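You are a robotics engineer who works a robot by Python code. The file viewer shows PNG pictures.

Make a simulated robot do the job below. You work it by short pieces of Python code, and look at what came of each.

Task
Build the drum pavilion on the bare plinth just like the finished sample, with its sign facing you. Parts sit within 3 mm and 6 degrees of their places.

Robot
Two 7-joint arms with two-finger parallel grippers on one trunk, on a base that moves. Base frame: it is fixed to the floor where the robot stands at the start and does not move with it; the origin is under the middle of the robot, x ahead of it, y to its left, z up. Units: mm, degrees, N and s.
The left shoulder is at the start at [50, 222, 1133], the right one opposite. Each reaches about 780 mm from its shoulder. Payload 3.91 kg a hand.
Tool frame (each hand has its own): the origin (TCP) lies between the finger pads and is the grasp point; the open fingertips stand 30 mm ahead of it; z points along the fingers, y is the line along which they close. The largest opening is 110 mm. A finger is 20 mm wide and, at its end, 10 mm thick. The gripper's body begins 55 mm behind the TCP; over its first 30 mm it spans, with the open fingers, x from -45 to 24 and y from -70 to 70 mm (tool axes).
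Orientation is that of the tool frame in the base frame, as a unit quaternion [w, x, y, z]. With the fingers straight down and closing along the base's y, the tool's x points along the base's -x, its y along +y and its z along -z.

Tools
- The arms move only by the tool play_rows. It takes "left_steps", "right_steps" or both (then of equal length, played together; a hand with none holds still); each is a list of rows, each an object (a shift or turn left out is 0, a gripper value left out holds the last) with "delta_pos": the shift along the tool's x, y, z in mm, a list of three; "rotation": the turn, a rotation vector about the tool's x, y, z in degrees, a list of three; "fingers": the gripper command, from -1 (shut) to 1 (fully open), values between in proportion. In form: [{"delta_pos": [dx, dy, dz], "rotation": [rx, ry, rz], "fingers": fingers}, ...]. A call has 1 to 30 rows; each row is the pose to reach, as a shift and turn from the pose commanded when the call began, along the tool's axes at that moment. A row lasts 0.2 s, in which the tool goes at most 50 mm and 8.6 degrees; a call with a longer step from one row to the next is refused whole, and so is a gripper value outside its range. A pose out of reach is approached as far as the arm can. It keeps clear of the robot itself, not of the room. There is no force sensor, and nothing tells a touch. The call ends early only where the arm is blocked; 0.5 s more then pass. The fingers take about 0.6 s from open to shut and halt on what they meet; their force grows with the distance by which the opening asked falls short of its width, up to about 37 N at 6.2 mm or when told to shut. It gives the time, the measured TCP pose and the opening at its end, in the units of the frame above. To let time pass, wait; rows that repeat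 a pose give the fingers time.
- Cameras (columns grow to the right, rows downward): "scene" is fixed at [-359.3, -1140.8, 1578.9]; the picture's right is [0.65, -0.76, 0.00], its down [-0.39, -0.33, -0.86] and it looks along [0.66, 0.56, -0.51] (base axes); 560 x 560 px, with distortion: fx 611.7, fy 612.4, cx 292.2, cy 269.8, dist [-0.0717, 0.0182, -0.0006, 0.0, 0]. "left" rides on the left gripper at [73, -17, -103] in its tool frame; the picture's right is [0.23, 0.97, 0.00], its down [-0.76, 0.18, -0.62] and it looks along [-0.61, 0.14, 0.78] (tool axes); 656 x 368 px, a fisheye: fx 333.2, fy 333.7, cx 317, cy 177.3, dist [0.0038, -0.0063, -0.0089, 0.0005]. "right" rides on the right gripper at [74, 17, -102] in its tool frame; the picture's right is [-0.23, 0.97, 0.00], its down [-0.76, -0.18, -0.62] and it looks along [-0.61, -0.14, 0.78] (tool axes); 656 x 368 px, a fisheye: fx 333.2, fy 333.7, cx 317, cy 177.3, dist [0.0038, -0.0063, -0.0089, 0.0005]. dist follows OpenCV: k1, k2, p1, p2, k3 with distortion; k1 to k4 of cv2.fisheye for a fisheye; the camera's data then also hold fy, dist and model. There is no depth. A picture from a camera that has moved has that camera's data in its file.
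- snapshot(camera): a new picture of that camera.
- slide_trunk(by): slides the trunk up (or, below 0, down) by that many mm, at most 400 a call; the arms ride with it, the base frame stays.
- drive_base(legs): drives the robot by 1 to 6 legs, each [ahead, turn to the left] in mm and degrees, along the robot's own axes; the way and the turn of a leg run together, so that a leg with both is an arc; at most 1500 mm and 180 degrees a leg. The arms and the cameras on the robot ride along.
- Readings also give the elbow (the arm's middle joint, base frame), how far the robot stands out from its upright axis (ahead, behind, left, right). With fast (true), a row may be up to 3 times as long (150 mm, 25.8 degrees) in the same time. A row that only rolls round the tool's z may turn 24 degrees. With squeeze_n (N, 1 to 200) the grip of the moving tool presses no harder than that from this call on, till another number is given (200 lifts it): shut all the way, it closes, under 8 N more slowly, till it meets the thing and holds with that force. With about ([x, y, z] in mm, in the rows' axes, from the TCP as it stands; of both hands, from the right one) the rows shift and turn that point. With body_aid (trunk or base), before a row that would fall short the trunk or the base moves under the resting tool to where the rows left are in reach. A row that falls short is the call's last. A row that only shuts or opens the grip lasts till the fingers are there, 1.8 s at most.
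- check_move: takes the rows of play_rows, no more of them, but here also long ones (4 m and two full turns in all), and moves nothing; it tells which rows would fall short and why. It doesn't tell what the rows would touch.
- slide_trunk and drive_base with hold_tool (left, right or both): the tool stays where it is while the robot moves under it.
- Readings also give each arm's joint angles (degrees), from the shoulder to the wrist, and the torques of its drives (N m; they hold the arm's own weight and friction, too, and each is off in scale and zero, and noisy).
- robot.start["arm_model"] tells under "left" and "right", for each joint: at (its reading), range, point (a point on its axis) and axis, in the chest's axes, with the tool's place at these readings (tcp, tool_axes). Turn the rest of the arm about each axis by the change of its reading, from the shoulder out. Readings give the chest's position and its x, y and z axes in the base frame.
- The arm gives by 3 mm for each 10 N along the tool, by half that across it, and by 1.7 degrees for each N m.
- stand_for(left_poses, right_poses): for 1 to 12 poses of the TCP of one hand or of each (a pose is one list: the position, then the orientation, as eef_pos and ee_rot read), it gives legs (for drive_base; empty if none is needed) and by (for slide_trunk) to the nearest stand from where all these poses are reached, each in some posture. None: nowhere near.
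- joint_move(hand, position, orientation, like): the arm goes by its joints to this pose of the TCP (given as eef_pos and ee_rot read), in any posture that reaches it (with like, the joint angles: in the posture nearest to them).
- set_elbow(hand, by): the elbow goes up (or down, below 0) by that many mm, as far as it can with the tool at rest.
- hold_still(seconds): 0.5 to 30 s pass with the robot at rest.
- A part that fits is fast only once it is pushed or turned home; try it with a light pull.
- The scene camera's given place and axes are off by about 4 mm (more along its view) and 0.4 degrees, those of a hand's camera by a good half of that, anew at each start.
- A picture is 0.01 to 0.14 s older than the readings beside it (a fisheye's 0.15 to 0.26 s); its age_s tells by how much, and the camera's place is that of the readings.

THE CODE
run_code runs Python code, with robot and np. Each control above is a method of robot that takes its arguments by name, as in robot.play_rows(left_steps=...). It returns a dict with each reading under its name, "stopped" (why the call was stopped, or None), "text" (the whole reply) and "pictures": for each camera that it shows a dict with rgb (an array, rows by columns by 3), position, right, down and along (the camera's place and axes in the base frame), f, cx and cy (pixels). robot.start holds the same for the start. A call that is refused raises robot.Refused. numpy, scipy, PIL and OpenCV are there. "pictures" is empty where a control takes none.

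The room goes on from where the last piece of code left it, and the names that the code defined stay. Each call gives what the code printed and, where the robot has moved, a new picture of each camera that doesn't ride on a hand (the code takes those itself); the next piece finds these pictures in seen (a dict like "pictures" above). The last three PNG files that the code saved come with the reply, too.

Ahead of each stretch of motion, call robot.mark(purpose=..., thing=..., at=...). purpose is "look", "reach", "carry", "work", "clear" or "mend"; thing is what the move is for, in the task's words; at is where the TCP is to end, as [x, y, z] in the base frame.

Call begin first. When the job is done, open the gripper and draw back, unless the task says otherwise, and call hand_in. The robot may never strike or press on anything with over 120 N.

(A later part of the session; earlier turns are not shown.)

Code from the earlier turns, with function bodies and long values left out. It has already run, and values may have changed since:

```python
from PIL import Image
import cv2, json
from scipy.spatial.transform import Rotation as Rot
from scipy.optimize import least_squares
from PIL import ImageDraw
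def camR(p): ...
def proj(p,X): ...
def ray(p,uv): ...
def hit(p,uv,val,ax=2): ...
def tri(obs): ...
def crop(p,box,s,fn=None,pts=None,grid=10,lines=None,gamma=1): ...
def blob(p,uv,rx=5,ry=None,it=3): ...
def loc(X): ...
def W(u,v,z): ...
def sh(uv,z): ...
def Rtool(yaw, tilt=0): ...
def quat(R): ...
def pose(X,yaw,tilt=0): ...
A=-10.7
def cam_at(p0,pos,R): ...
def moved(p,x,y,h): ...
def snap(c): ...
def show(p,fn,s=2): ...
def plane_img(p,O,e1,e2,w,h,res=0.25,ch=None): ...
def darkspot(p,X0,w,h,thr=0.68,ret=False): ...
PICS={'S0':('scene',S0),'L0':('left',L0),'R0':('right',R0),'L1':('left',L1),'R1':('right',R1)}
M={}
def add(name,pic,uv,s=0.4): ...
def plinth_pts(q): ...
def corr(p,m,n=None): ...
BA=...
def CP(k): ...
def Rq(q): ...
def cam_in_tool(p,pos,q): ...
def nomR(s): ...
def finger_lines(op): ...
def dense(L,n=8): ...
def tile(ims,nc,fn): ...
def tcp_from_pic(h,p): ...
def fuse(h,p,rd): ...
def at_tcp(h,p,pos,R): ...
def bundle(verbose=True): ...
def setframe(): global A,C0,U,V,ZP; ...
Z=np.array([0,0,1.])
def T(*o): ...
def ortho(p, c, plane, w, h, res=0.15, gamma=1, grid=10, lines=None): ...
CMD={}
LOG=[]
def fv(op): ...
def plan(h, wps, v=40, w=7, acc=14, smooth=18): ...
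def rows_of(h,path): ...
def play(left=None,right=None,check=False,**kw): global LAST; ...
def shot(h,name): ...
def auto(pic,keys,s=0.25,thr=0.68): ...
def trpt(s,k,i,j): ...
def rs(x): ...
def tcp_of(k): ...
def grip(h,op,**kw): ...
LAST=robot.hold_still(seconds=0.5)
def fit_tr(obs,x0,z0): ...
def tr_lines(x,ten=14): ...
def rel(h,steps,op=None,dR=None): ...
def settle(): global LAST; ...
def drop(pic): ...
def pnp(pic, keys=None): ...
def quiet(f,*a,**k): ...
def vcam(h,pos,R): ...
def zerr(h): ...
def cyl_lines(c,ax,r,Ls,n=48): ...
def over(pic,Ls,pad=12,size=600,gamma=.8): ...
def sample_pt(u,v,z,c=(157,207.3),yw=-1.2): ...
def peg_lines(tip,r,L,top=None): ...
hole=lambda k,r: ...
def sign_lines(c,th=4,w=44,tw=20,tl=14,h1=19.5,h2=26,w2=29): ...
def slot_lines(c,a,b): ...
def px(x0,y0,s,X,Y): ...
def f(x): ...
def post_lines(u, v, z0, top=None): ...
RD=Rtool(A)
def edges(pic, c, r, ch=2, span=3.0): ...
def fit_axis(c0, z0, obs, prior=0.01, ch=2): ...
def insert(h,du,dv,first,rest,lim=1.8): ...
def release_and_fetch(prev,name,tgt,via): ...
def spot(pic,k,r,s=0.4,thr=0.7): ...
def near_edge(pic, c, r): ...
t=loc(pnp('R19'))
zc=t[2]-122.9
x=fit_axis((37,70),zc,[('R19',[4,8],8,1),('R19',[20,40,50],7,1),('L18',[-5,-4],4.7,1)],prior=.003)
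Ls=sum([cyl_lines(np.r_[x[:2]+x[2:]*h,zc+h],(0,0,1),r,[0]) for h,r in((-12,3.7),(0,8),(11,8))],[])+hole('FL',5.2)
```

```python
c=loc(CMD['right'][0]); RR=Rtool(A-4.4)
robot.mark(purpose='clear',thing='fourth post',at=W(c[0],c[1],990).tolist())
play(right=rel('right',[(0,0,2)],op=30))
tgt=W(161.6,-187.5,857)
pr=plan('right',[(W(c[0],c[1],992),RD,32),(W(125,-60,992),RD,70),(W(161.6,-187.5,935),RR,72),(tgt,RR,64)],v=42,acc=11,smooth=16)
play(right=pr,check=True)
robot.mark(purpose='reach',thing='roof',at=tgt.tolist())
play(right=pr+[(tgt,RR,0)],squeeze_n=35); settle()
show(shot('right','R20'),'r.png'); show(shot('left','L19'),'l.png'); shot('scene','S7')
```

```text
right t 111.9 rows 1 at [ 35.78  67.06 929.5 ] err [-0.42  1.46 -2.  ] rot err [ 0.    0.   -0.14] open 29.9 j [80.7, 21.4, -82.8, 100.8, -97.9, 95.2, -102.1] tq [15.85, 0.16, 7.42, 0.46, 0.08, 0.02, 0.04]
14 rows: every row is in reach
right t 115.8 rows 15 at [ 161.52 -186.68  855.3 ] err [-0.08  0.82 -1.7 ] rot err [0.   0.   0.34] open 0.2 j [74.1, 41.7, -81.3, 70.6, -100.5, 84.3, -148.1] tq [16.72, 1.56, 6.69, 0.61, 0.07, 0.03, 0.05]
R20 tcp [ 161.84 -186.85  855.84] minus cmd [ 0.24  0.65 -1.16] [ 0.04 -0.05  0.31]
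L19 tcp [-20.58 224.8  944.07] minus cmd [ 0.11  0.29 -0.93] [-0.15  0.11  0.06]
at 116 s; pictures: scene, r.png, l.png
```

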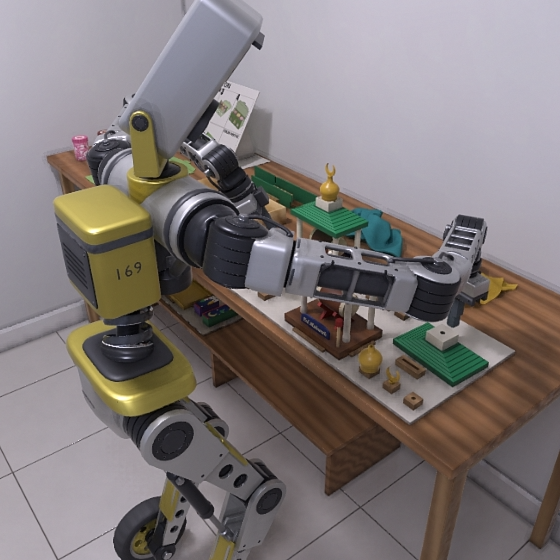

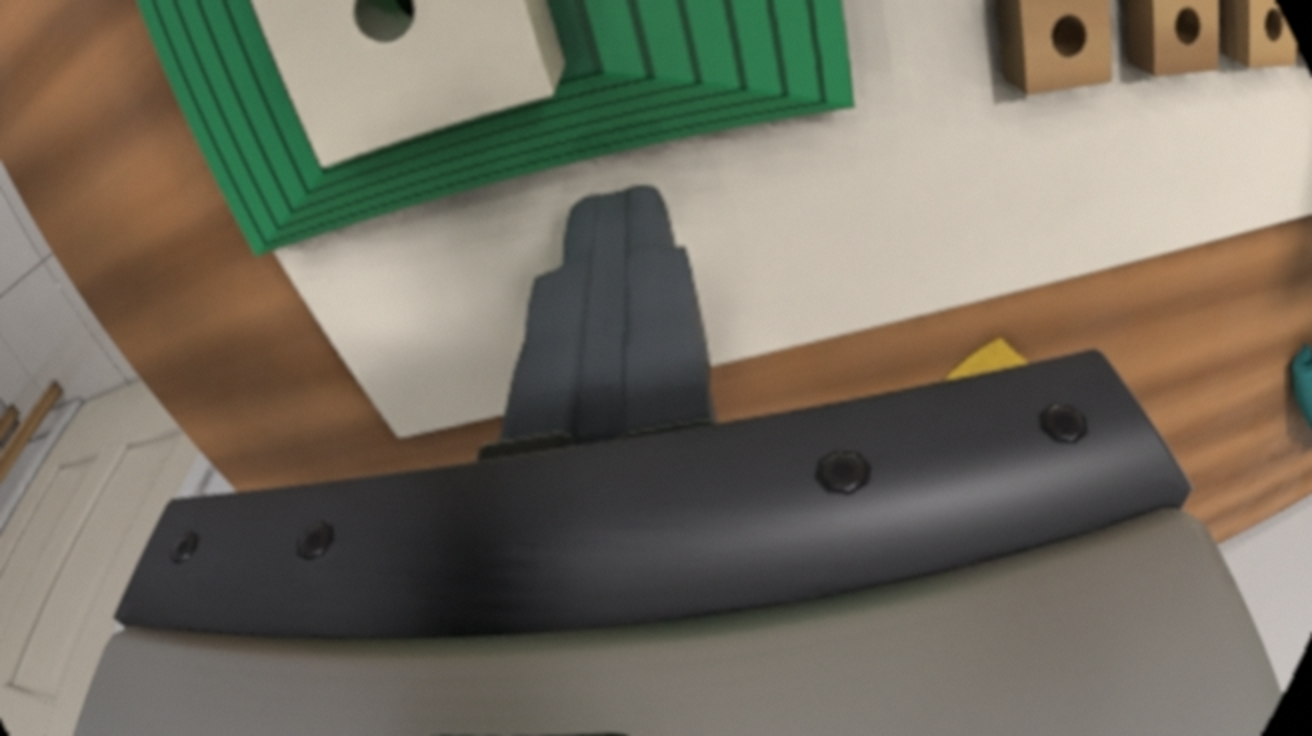

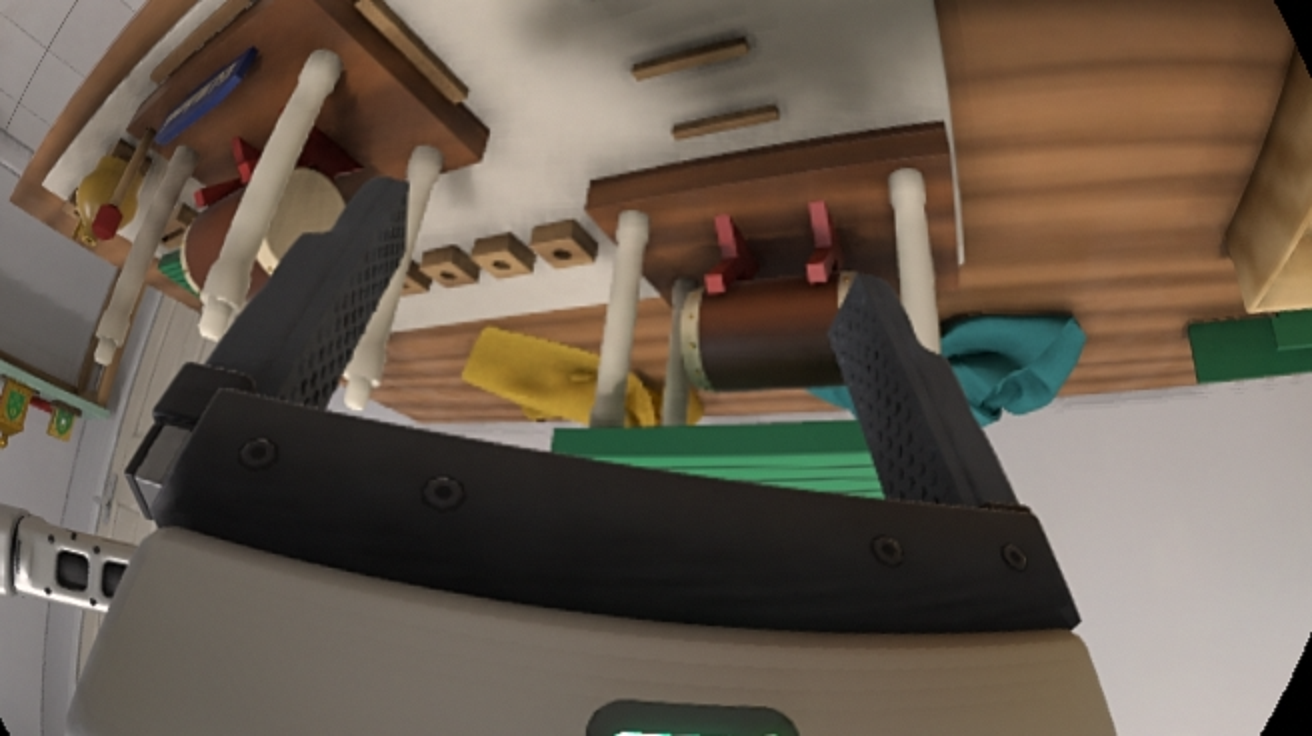

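```python
tile([ortho(CP(k),(100,-215,846),'uv',100,100,.15,gamma=1.2) for k in ('S7','R20')],2,'a.png')
tile([ortho(CP(k),(100,-215,800.5),'uv',230,180,.33,gamma=.8) for k in ('S7','R20')],2,'b.png')
tile([crop(PICS['S6'][1],(330,290,520,430),4),crop(PICS['S7'][1],(330,290,520,430),4)],2,'c.png')
print(LOG[-1][1]['text'])
```

```text
time_s: 115.8
left_eef_pos: [557.6, -275.9, 943.7]
left_ee_rot: [0.235, 0.397, 0.881, -0.108]
left_opening: 107.8
left_joint angles: [98.6, 56.8, -107.4, 141.8, -120.0, 61.1, -123.8]
left_joint torques: [12.26, 0.39, 4.37, 0.73, -0.37, -0.18, -0.15]
left_elbow: [504.3, 80.3, 1160.8]
right_eef_pos: [659.8, -713.5, 855.3]
right_ee_rot: [0.0, 0.128, 0.992, 0.0]
right_opening: 0.2
right_joint angles: [74.1, 41.7, -81.3, 70.6, -100.5, 84.3, -148.1]
right_joint torques: [16.72, 1.56, 6.69, 0.61, 0.07, 0.03, 0.05]
right_elbow: [381.7, -779.7, 1077.8]
right joints allow a turn about the tool's z of: [320.0, -20.0]
trunk travel left (down, up): [-380.0, 102.0]
robot x, y, heading: [188.7, -327.7, -11.4]
stands out: [584.0, 293.0, 525.0, 470.0]
chest position: [189.4, -326.8, 1139.0]
chest axes: [[0.9802, -0.1979, 0.0], [0.1979, 0.9802, 0.0], [0.0, 0.0, 1.0]]
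at 116 s; pictures: a.png, b.png, c.png
```

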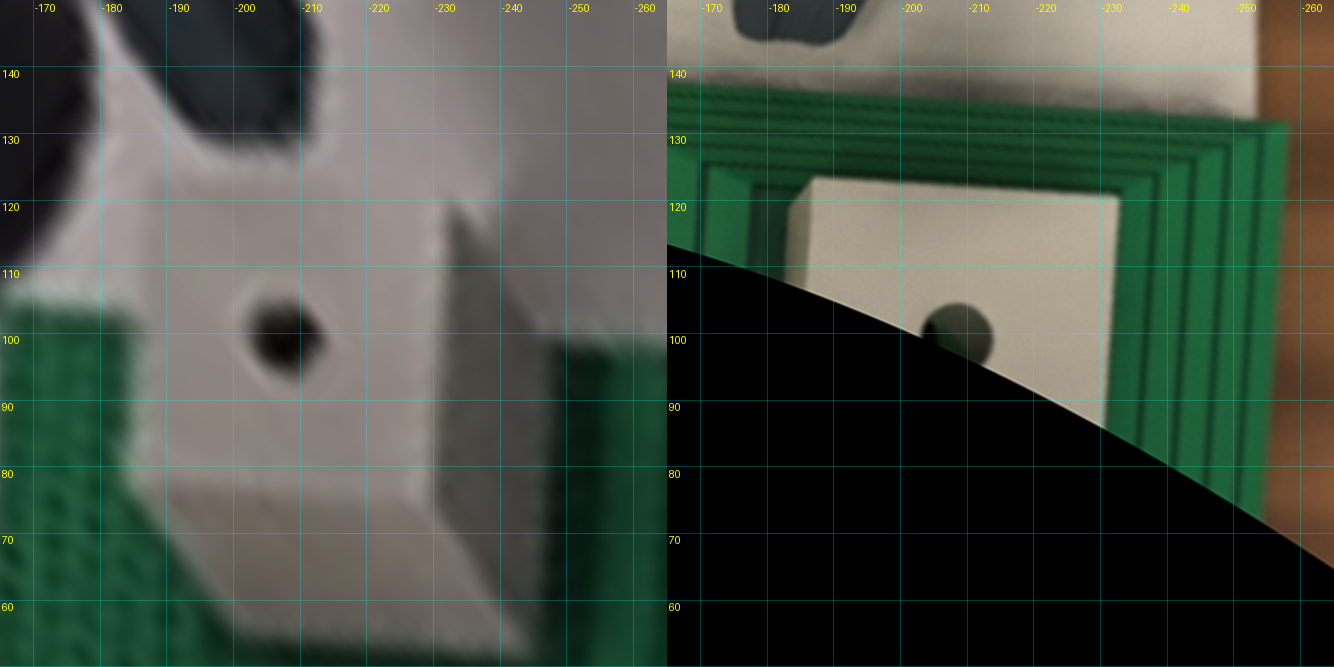

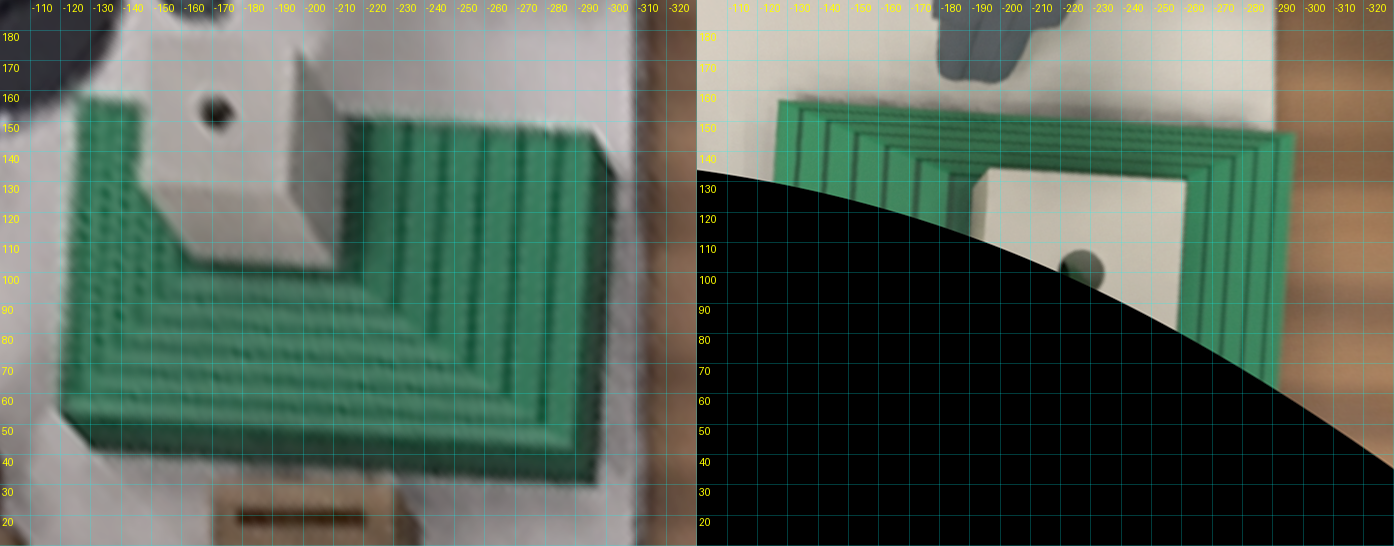

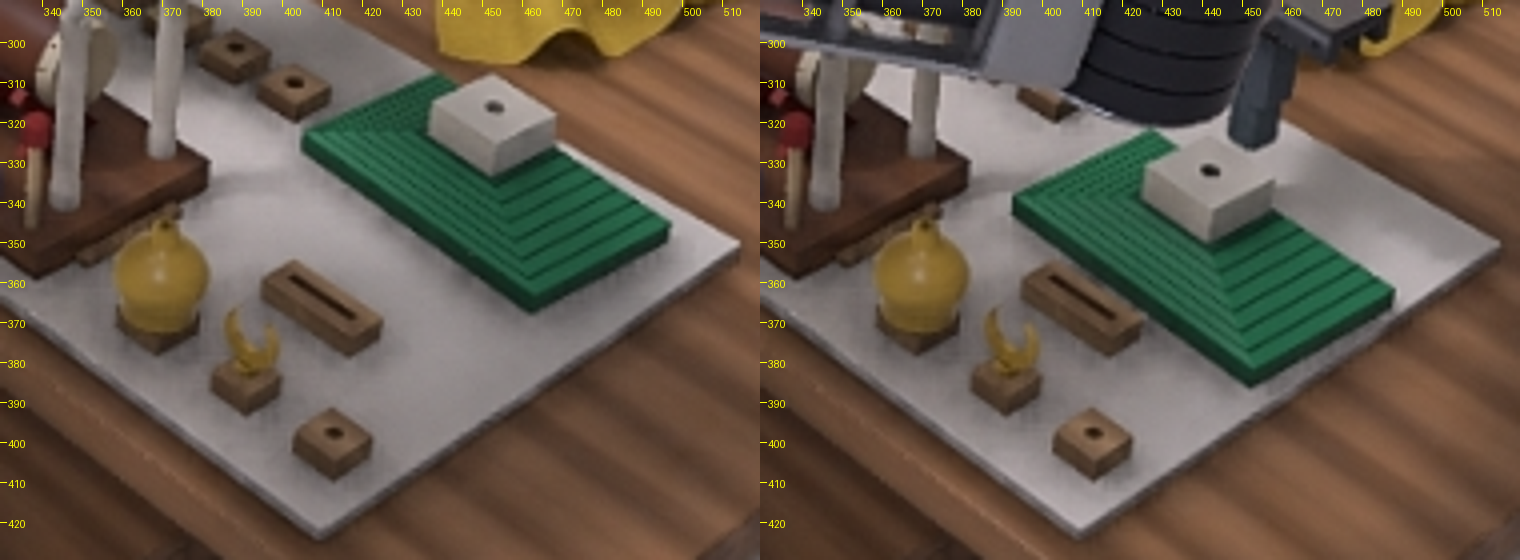

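```python
RR=Rtool(A-3.9)
robot.mark(purpose='mend',thing='roof',at=W(99.2,-208.5,860).tolist())
c=loc(CMD['right'][0])
pr=plan('right',[(W(c[0]-4,c[1]-2,897),RR,76),(W(99.2,-209.2,900),RR,76),(W(99.2,-209.2,888),RR,76)],v=28,acc=10,smooth=12)
play(right=pr); settle()
show(shot('right','R21'),'r.png')
ortho(CP('R21'),(100,-208,846),'uv',70,70,.12,gamma=1.2).save('a.png')
```

```text
right t 118.2 rows 7 at [  98.35 -207.92  885.9 ] err [-0.85  1.28 -2.1 ] rot err [ 0.    0.   -0.16] open 75.7 j [74.3, 55.7, -79.8, 91.1, -98.8, 87.3, -141.8] tq [13.69, 1.44, 7.27, 0.25, 0.11, -0.03, -0.01]
R21 tcp [  98.94 -207.81  886.39] minus cmd [-0.26  1.39 -1.61] [ 0.03  0.16 -0.13]
at 119 s; pictures: scene, r.png, a.png
```

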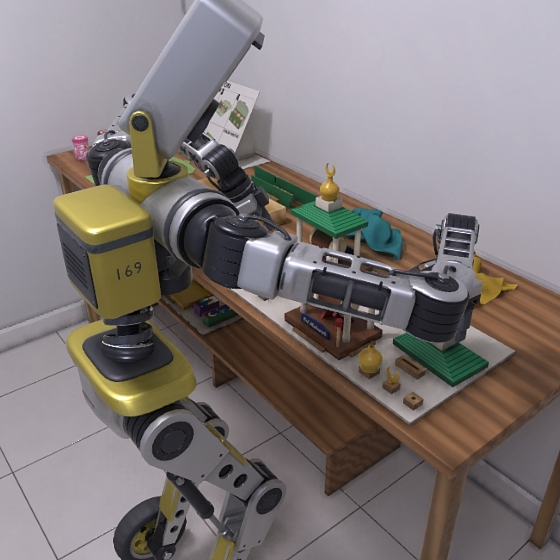

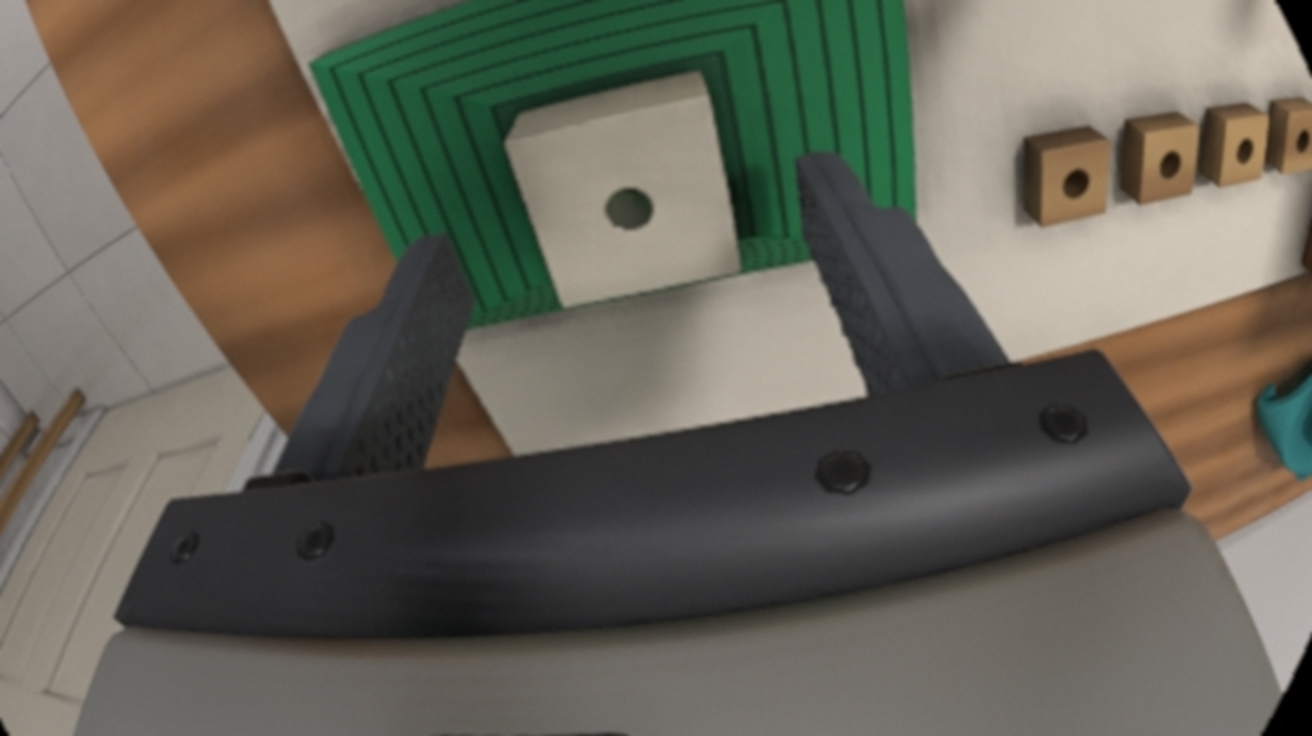

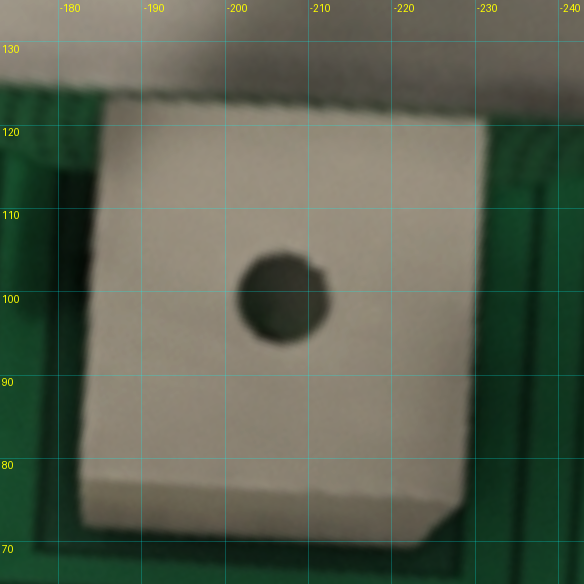

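```python
RR=Rtool(A-3.6); tgt=W(99.5,-208.5,861)
play(right=plan('right',[(tgt,RR,66)],v=14,acc=8))
shot('right','t'); BA['X']['rh2']=W(99.2,-206.9,846); spot('t','rh2',9)
Xs=hit(CP('t'),M['rh2']['t'][0],846)[0]; M.pop('rh2'); 
if np.linalg.norm(Xs-BA['X']['rh2'])<4:
    play(right=[(tgt,RR,0)],squeeze_n=35)
settle(); drop('t')
show(shot('right','R22'),'r.png')
```

```text
right t 119.8 rows 4 at [  99.92 -207.62  860.2 ] err [ 0.42  0.88 -0.8 ] rot err [0.13 0.1  0.11] open 66.7 j [71.6, 54.7, -80.9, 89.6, -100.5, 84.1, -142.6] tq [14.15, 2.1, 7.29, 0.4, 0.07, 0.01, 0.01]
t tcp [  99.78 -208.22  860.15] minus cmd [ 0.28  0.28 -0.85] [0.08 0.13 0.1 ]
t rh2 [309.94 133.25] off [ 0.47 -1.89  0.  ] dia 10.7
right t 120.8 rows 1 at [  99.94 -207.72  860.3 ] err [ 0.44  0.78 -0.7 ] rot err [0.24 0.09 0.11] open 45.3 j [71.6, 54.7, -80.8, 89.6, -100.4, 84.0, -142.6] tq [14.23, 2.0, 7.19, 0.46, 0.1, 0.1, 0.02]
R22 tcp [  99.81 -208.31  860.25] minus cmd [ 0.31  0.19 -0.75] [0.17 0.11 0.1 ]
at 121 s; pictures: scene, r.png
```

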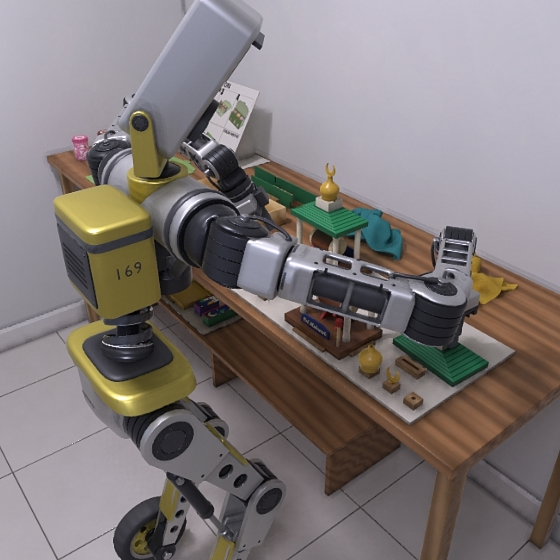

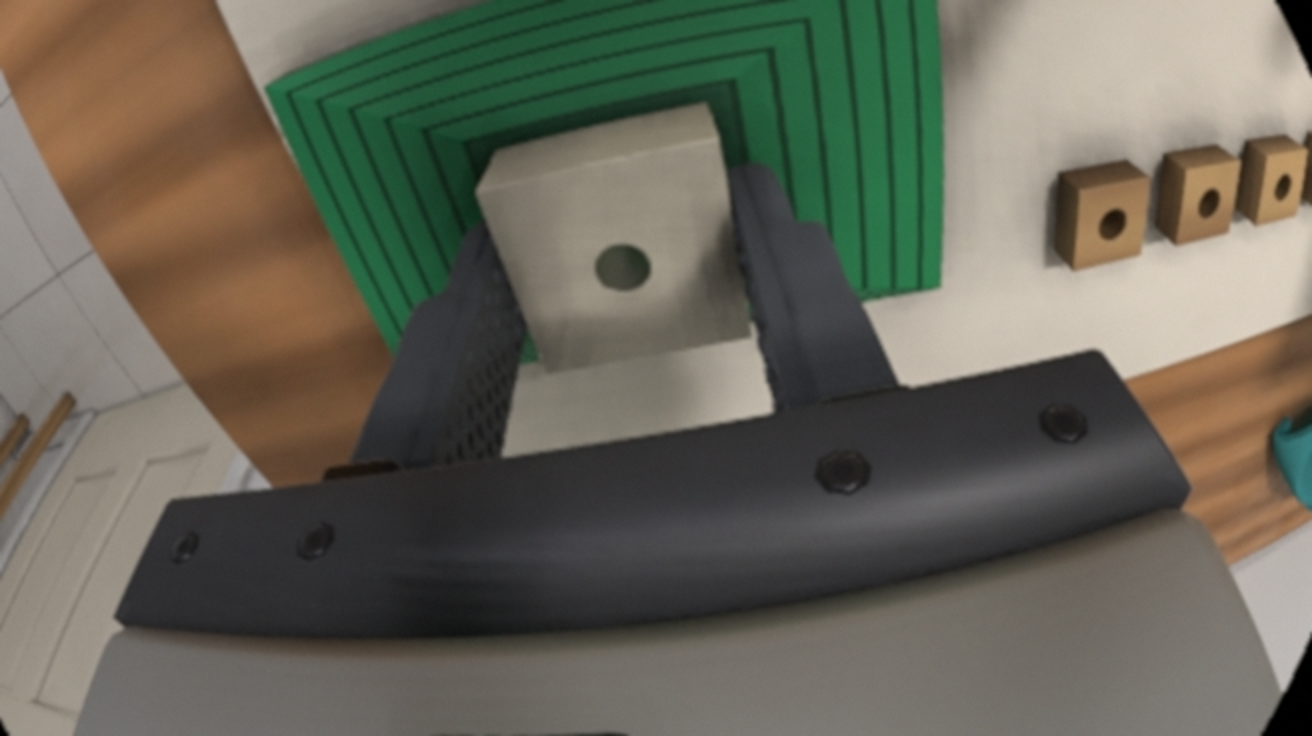

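```python
robot.mark(purpose='carry',thing='roof',at=W(0,0,995).tolist())
c=loc(CMD['right'][0]); RD=Rtool(A-0.1)
pr=plan('right',[(W(c[0],c[1],920),RR),(W(85,-200,1015),RR),(W(45,-110,1040),RD),(W(0.7,-1.0,1038),RD),(W(0.7,-1.0,1014),RD)],v=38,acc=9)
r=play(right=pr,check=True)
if 'every row' in r['text']:
    play(right=pr); settle()
    show(shot('right','R23'),'r.png'); shot('left','L20'); shot('scene','S8')
    crop(PICS['L20'][1],(20,130,220,250),7,'l.png')
```

```text
15 rows: every row is in reach
right t 124.7 rows 15 at [   0.46   -0.53 1013.1 ] err [-0.24  0.47 -0.9 ] rot err [ 0.02  0.23 -0.16] open 45.3 j [92.4, 35.0, -79.5, 114.1, -83.2, 99.9, -100.6] tq [14.94, -0.86, 7.71, -0.62, 0.15, -0.01, 0.08]
R23 tcp [   0.63    0.43 1012.61] minus cmd [-0.07  1.43 -1.39] [ 0.11  0.19 -0.22]
L20 tcp [-20.47 224.77 944.01] minus cmd [ 0.21  0.27 -0.99] [-0.18  0.06  0.07]
at 125 s; pictures: scene, r.png, l.png
```

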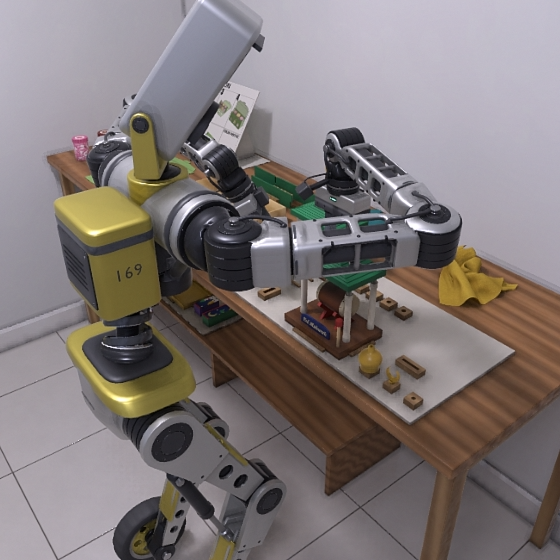

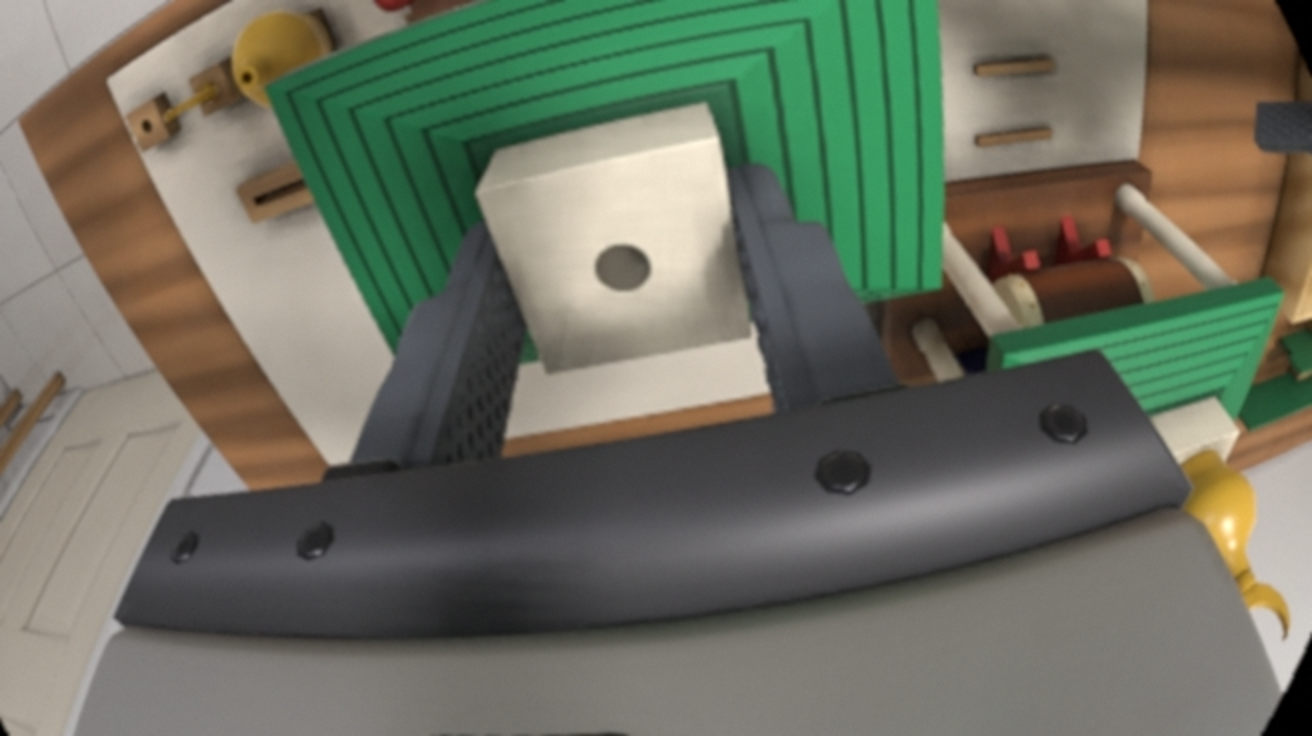

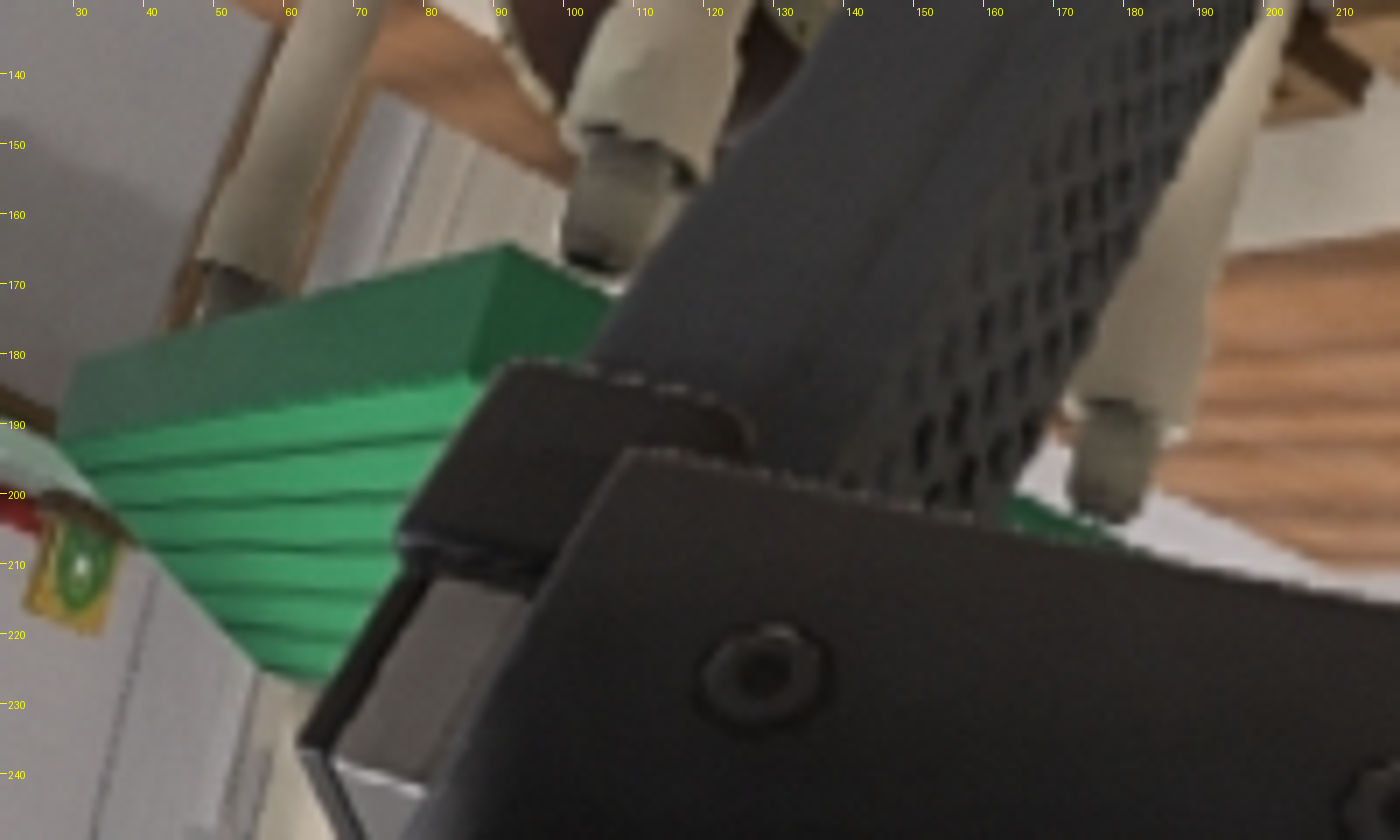

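```python
def zoom(pic,uv,h=9,s=18,gamma=.8): 
    u,v=int(round(uv[0])),int(round(uv[1])); return crop(PICS[pic][1],(u-h,v-h,u+h,v+h),s,gamma=gamma,grid=2)
ims=[zoom('R23',uv) for uv in((134,44),(470,144),(239,95),(359,71),(374,167),(273,186))]+[zoom('L20',uv) for uv in((92,165),(87,182),(29,187))]+[zoom('S8',(347,290)),zoom('S8',(386,274)),zoom('R21',(156,32))]
tile(ims,4,'a.png')
spot('R23','dometop',5); spot('R23','beabase',8); spot('R23','rh2',9) if False else None
```

```text
R23 dometop [122.99  38.45] off [ 0.72  0.07 -0.  ] dia 4.8
R23 beabase [72.98 62.71] off [ 0.27  0.75 -0.  ] dia 7.3
at 125 s; pictures: a.png
```

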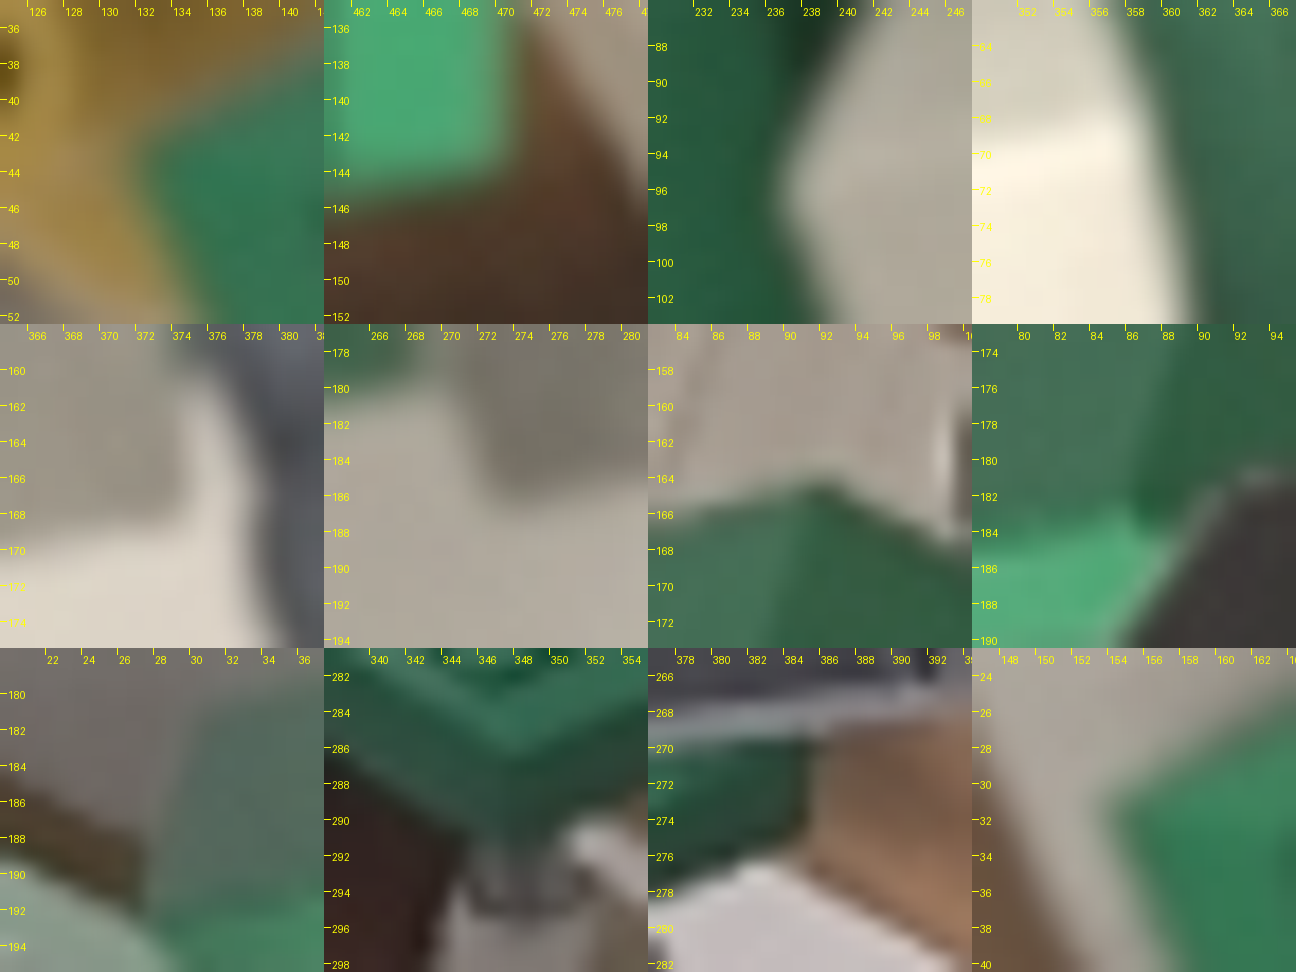

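```python
def samecam(dst,src):
    BA['n'][dst]=BA['n'][src].copy(); PICS[dst][1].update({k:PICS[src][1][k] for k in('position','right','down','along')})
def shift_between(a,b,box):
    x0,y0,x1,y1=box; g=lambda k:cv2.cvtColor(PICS[k][1]['rgb'][y0:y1,x0:x1],cv2.COLOR_RGB2GRAY).astype(np.float32)
    w=np.eye(2,3,dtype=np.float32); cc,w=cv2.findTransformECC(g(a),g(b),w,cv2.MOTION_TRANSLATION); return w[:,2],cc
for k in('L19','L20'): print(k,shift_between('L16',k,(230,40,400,140)),shift_between('L16',k,(60,5,135,70))); samecam(k,'L16')
print('scene',shift_between('S0','S8',(355,345,430,425)))
RO=[(1,'R23','et',-1,-1,(131.2,42.9)),(1,'R23','et',1,1,(470.9,144.2)),(1,'R23','c',-1,-1,(236.4,95.5)),(1,'R23','c',-1,1,(359,67.9)),(1,'R23','c',1,1,(375,168.2)),(1,'R23','c',1,-1,(272.6,187.4)),
(1,'L20','eb',-1,1,(92,164)),(1,'L20','et',-1,1,(86.3,182.4)),(1,'L20','eb',-1,-1,(30.3,180.6)),(1,'L20','et',-1,-1,(27.2,192.8)),
(1,'S8','eb',-1,-1,(347.7,292)),(1,'S8','et',-1,-1,(348,286.7)),(1,'S8','eb',1,-1,(385.5,275)),
(0,'R21','et',-1,-1,(153.3,31)),(0,'R21','c',1,1,(370,135)),(0,'R21','c',1,-1,(281.3,153)),(0,'R20','et',1,-1,(129.5,127.5)),(0,'R20','et',1,1,(426.7,53.2)),(0,'R20','c',1,-1,(161,83.7)),(0,'R20','c',1,1,(277.2,46.7))]
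def rpt(s,k,i,j):
    a,b,e,c,Hc=s
    return np.array({'eb':[i*a,j*b,0],'et':[i*a,j*b,e],'c':[i*c,j*c,Hc]}[k])
def f(x):
    s=x[:5]; o=[]; N={'R23':x[15:21],'R21':x[21:27],'R20':x[27:33]}
    cam=lambda pic: corr(PICS[pic][1],BA['m']['right'],N[pic]) if pic in N else CP(pic)
    for st,pic,k,i,j,uv in RO:
        if st: q=Rot.from_rotvec(np.radians(x[8:11])).apply(rpt(s,k,i,j))+x[5:8]
        else: q=Rot.from_euler('z',x[14],degrees=True).apply(rpt(s,k,i,j))+x[11:14]
        o.append((proj(cam(pic),W(*q))[0]-uv)/(.3 if pic=='S8' else .45))
    for k in('dometop','beabase'): o.append((proj(cam('R23'),BA['X'][k])[0]-M[k]['R23'][0])/.4)
    for k in N: o.append(N[k]/[.8,.8,.8,.07,.07,.07])
    o.append([(x[13]-788.5)/.7,(x[8]+.06)/.15,(x[9]-.1)/.2])
    return np.concatenate(o)
s=least_squares(f,[52,86,12,23,57.5,0,0,941,0,0,0,99.2,-208,788.5,-3.6]+[0]*18,loss='soft_l1',f_scale=2)
sd=np.sqrt(np.diag(np.linalg.inv(s.jac.T@s.jac)))
print('dims',s.x[:5],'pose',s.x[5:11],'sd',sd[5:11]); print(s.x[11:21]); print(s.fun[:44]); RF=s.x
for k,c,obs in (('NL',(-36,68),[('L19',[20,30,40,55,95],7,1),('L19',[108],8,1),('R15',[50,70,90],7,1),('S7',[30,50],7,.4)]),('NR',(-36,-68),[('L19',[50,70,90],7,1),('L19',[108],8,1),('R19',[30,50,90],7,1),('S8',[30,50,70],7,.4)]),('FR',(36,-68),[('R19',[40,60,80,95],7,1),('S6',[30,50,70,90],7,.5)]),('FL',(36,68),[('L20',[108,111],8,1),('L20',[120],4.7,1),('L20',[4,7],8,1)])):
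    x=fit_axis(c,ZP,obs,prior=.005); print(k,'top',x[:2]+x[2:]*125)
```

```text
L19 (array([ 0.04, -0.06], dtype=float32), 0.9934508472775582) (array([-0.03,  0.02], dtype=float32), 0.9994873304755273)
L20 (array([ 0.11, -0.15], dtype=float32), 0.9798855153900595) (array([-0.03, -0.  ], dtype=float32), 0.9983130573413905)
scene (array([-0.35,  0.59], dtype=float32), 0.8117794294372629)
dims [52.73 85.08 12.31 23.05 57.17] pose [  0.     0.   941.99  -0.03   0.05  -0.39] sd [0.24 0.4  0.27 0.09 0.15 0.1 ]
[  99.18 -207.79  788.37   -3.49   -0.31   -0.06    0.     -0.03    0.04   -0.01]
[-0.82 -0.13 -1.8  -0.43  0.33 -0.19 -0.83 -0.14  1.59  1.1   0.5  -0.05  0.23 -0.02 -0.63  0.47  1.27  0.76  0.27 -1.16 -0.93  0.82 -0.96  0.47  0.4  -0.74
  0.63 -0.11  0.25  0.06 -1.01  0.14 -1.6   0.85  0.4  -0.69  1.52 -0.58 -0.48  0.52  0.32 -1.   -0.15  0.61]
L19@20:-0.07/13.3 L19@30:-0.02/14.0 L19@40:0.01/14.2 L19@55:-0.09/14.1 L19@95:0.19/14.4 L19@108:-0.22/16.2 R15@50:-0.20/13.5 R15@70:-0.20/13.5 R15@90:0.14/13.8 S7@30:-1.67/11.0 S7@50:0.44/10.6
axis at base [-35.94  68.63] lean deg [0.01 0.11]
NL top [-35.92  68.87]
L19@50:0.93/15.7 L19@70:-1.72/11.6 L19@90:-0.20/13.9 L19@108:-0.12/16.4 R19@30:-0.51/14.4 R19@50:-0.13/12.3 R19@90:-0.71/12.8 S8@30:0.06/15.0 S8@50:-0.85/15.1 S8@70:-0.17/14.5
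axis at base [-35.66 -69.04] lean deg [0.17 0.02]
NR top [-35.3  -69.01]
R19@40:-0.00/13.7 R19@60:0.00/13.8 R19@80:0.02/13.6 R19@95:-0.44/12.2 S6@30:0.16/13.7 S6@50:-0.06/13.1 S6@70:0.04/15.2 S6@90:-0.10/14.3
axis at base [ 36.4  -68.34] lean deg [ 0.04 -0.03]
FR top [ 36.48 -68.4 ]
L20@108:0.74/15.1 L20@111:0.02/15.7 L20@120:-0.54/9.8 L20@4:-0.05/15.5 L20@7:-0.16/15.5
axis at base [-156.41  324.03] lean deg [ 0. -0.]
FL top [-156.41  324.03]
at 125 s; pictures: none, as the robot has not moved
```

```python
dR=Rot.from_euler('z',0.3,degrees=True)
play(right=rel('right',[(.2,-.3,-2),(.2,-.3,-5),(.2,-.3,-8),(.2,-.3,-11)],dR=dR))
if zerr('right')<1.2: play(right=rel('right',[(0,0,-4),(0,0,-7.5),(0,0,-10)]))
else: print('RESISTANCE')
settle()
shot('right','R24'); shot('left','L21'); shot('scene','S9'); samecam('L21','L16')
print('underside',RF[7]+LAST['right_eef_pos'][2]-loc(tcp_of('R23')[0])[2])
crop(PICS['L21'][1],(20,120,220,240),6,'l.png'); crop(PICS['S9'][1],(280,255,400,365),7,'a.png')
print(shift_between('R23','R24',(235,55,380,160)))
```

```text
right t 126.4 rows 4 at [   0.77   -0.57 1001.7 ] err [-0.13  0.73 -1.3 ] rot err [0.25 0.21 0.12] open 45.3 j [91.2, 35.2, -80.3, 114.3, -84.6, 99.0, -101.4] tq [14.2, 0.1, 7.6, -0.54, -0.02, -0.03, 0.03]
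right t 127.3 rows 3 at [  1.58  -0.01 994.4 ] err [0.68 1.29 1.4 ] rot err [0.24 0.09 0.12] open 45.3 j [90.3, 35.3, -80.9, 114.6, -85.8, 98.3, -101.4] tq [11.81, -0.46, 5.61, -0.67, -0.03, -0.07, -0.01]
R24 tcp [  1.5    0.3  994.72] minus cmd [0.6  1.6  1.72] [0.17 0.13 0.14]
L21 tcp [-20.78 224.81 943.98] minus cmd [-0.1   0.31 -1.02] [-0.2   0.11 -0.03]
underside 923.7847037253243
(array([0.05, 0.13], dtype=float32), 0.99864310568129)
at 128 s; pictures: scene, l.png, a.png
```

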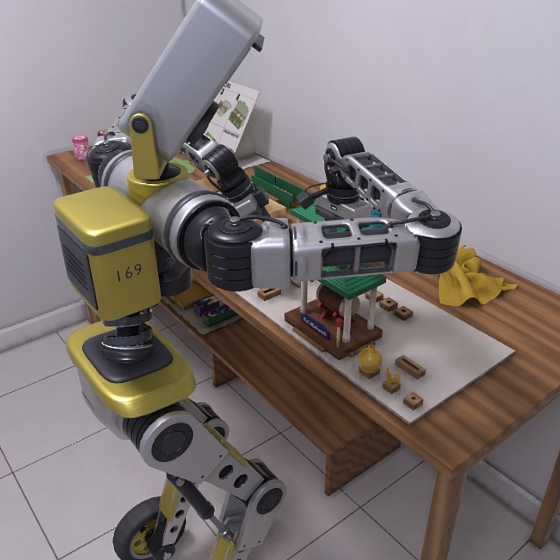

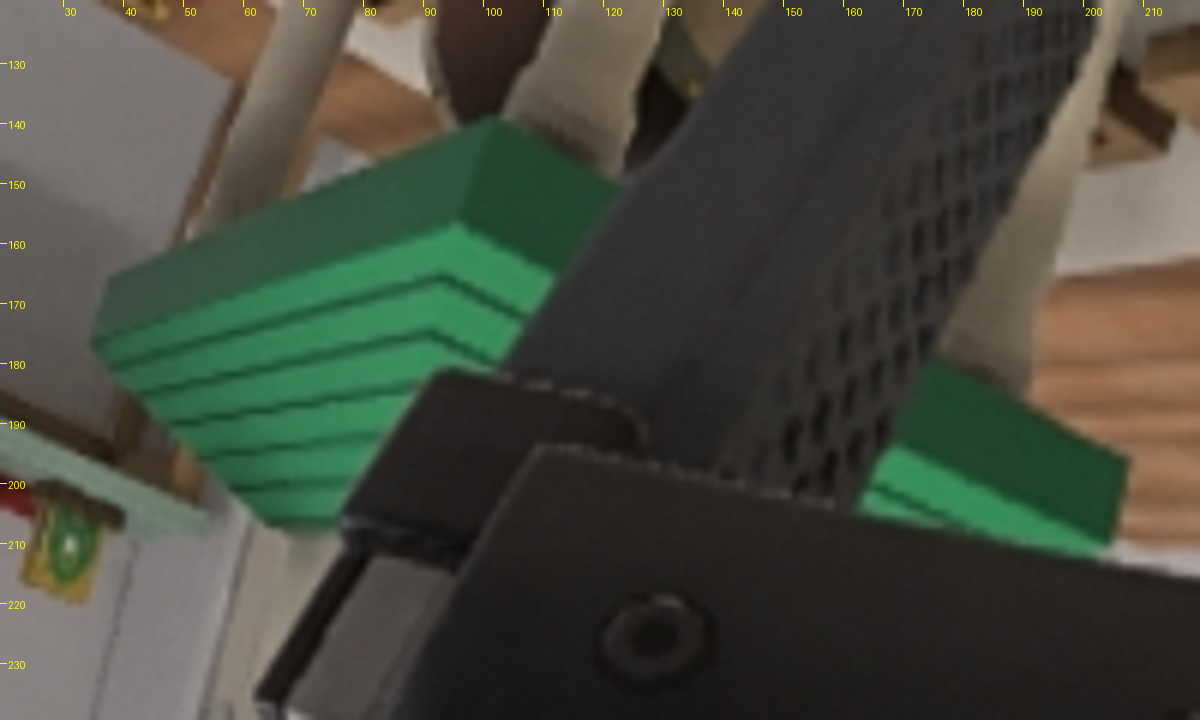

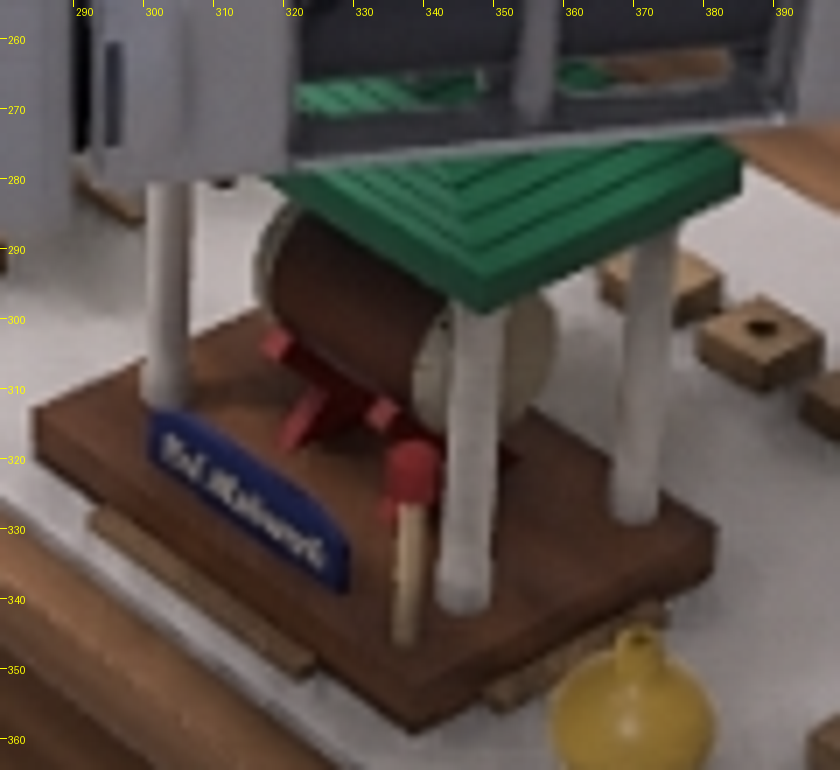

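```python
def side(pic,c,w,h,res=.12,gamma=.8,grid=5):
    p=CP(pic); X=W(*c); d=X-p['position']; d[2]=0; d/=np.linalg.norm(d); e=np.array([d[1],-d[0],0])
    a,_=plane_img(p,X,e,-Z,w,h,res); a=(255*(a/255.)**gamma).astype(np.uint8); im=Image.fromarray(a); dr=ImageDraw.Draw(im,'RGBA')
    for t in np.arange(-grid*20,grid*20,grid): x=(t+w/2)/res; dr.line([(x,0),(x,h/res)],fill=(0,255,255,130 if t==0 else 50)); dr.text((x+2,2),'%d'%t,fill=(255,255,0))
    for t in np.arange(np.ceil((c[2]-h/2)/grid)*grid,c[2]+h/2,grid): y=(c[2]+h/2-t)/res; dr.line([(0,y),(w/res,y)],fill=(0,255,255,50)); dr.text((2,y),'%d'%t,fill=(255,255,0))
    return im
dc=loc(BA['X']['dometop']); print(dc)
tile([side(k,(dc[0],dc[1],825),60,80,.13) for k in('L12','S0','R8')],3,'a.png')
tile([ortho(CP(k),(-52.4,-213,818),'vz',50,50,.11,grid=5,gamma=.7) for k in('S0','R8','R0')]+[ortho(CP(k),(158,207,1040),'vz',50,50,.11,grid=5,gamma=.9) for k in('S0','R23','R24')],3,'b.png')
tile([ortho(CP(k),(-52.4,-213,832),'uv',50,40,.11,grid=5,gamma=.7) for k in('R4','R1','R15','R6','L1','R8')],3,'c.png')
```

```text
[ -52.62 -155.41  854.39]
at 128 s; pictures: a.png, b.png, c.png
```

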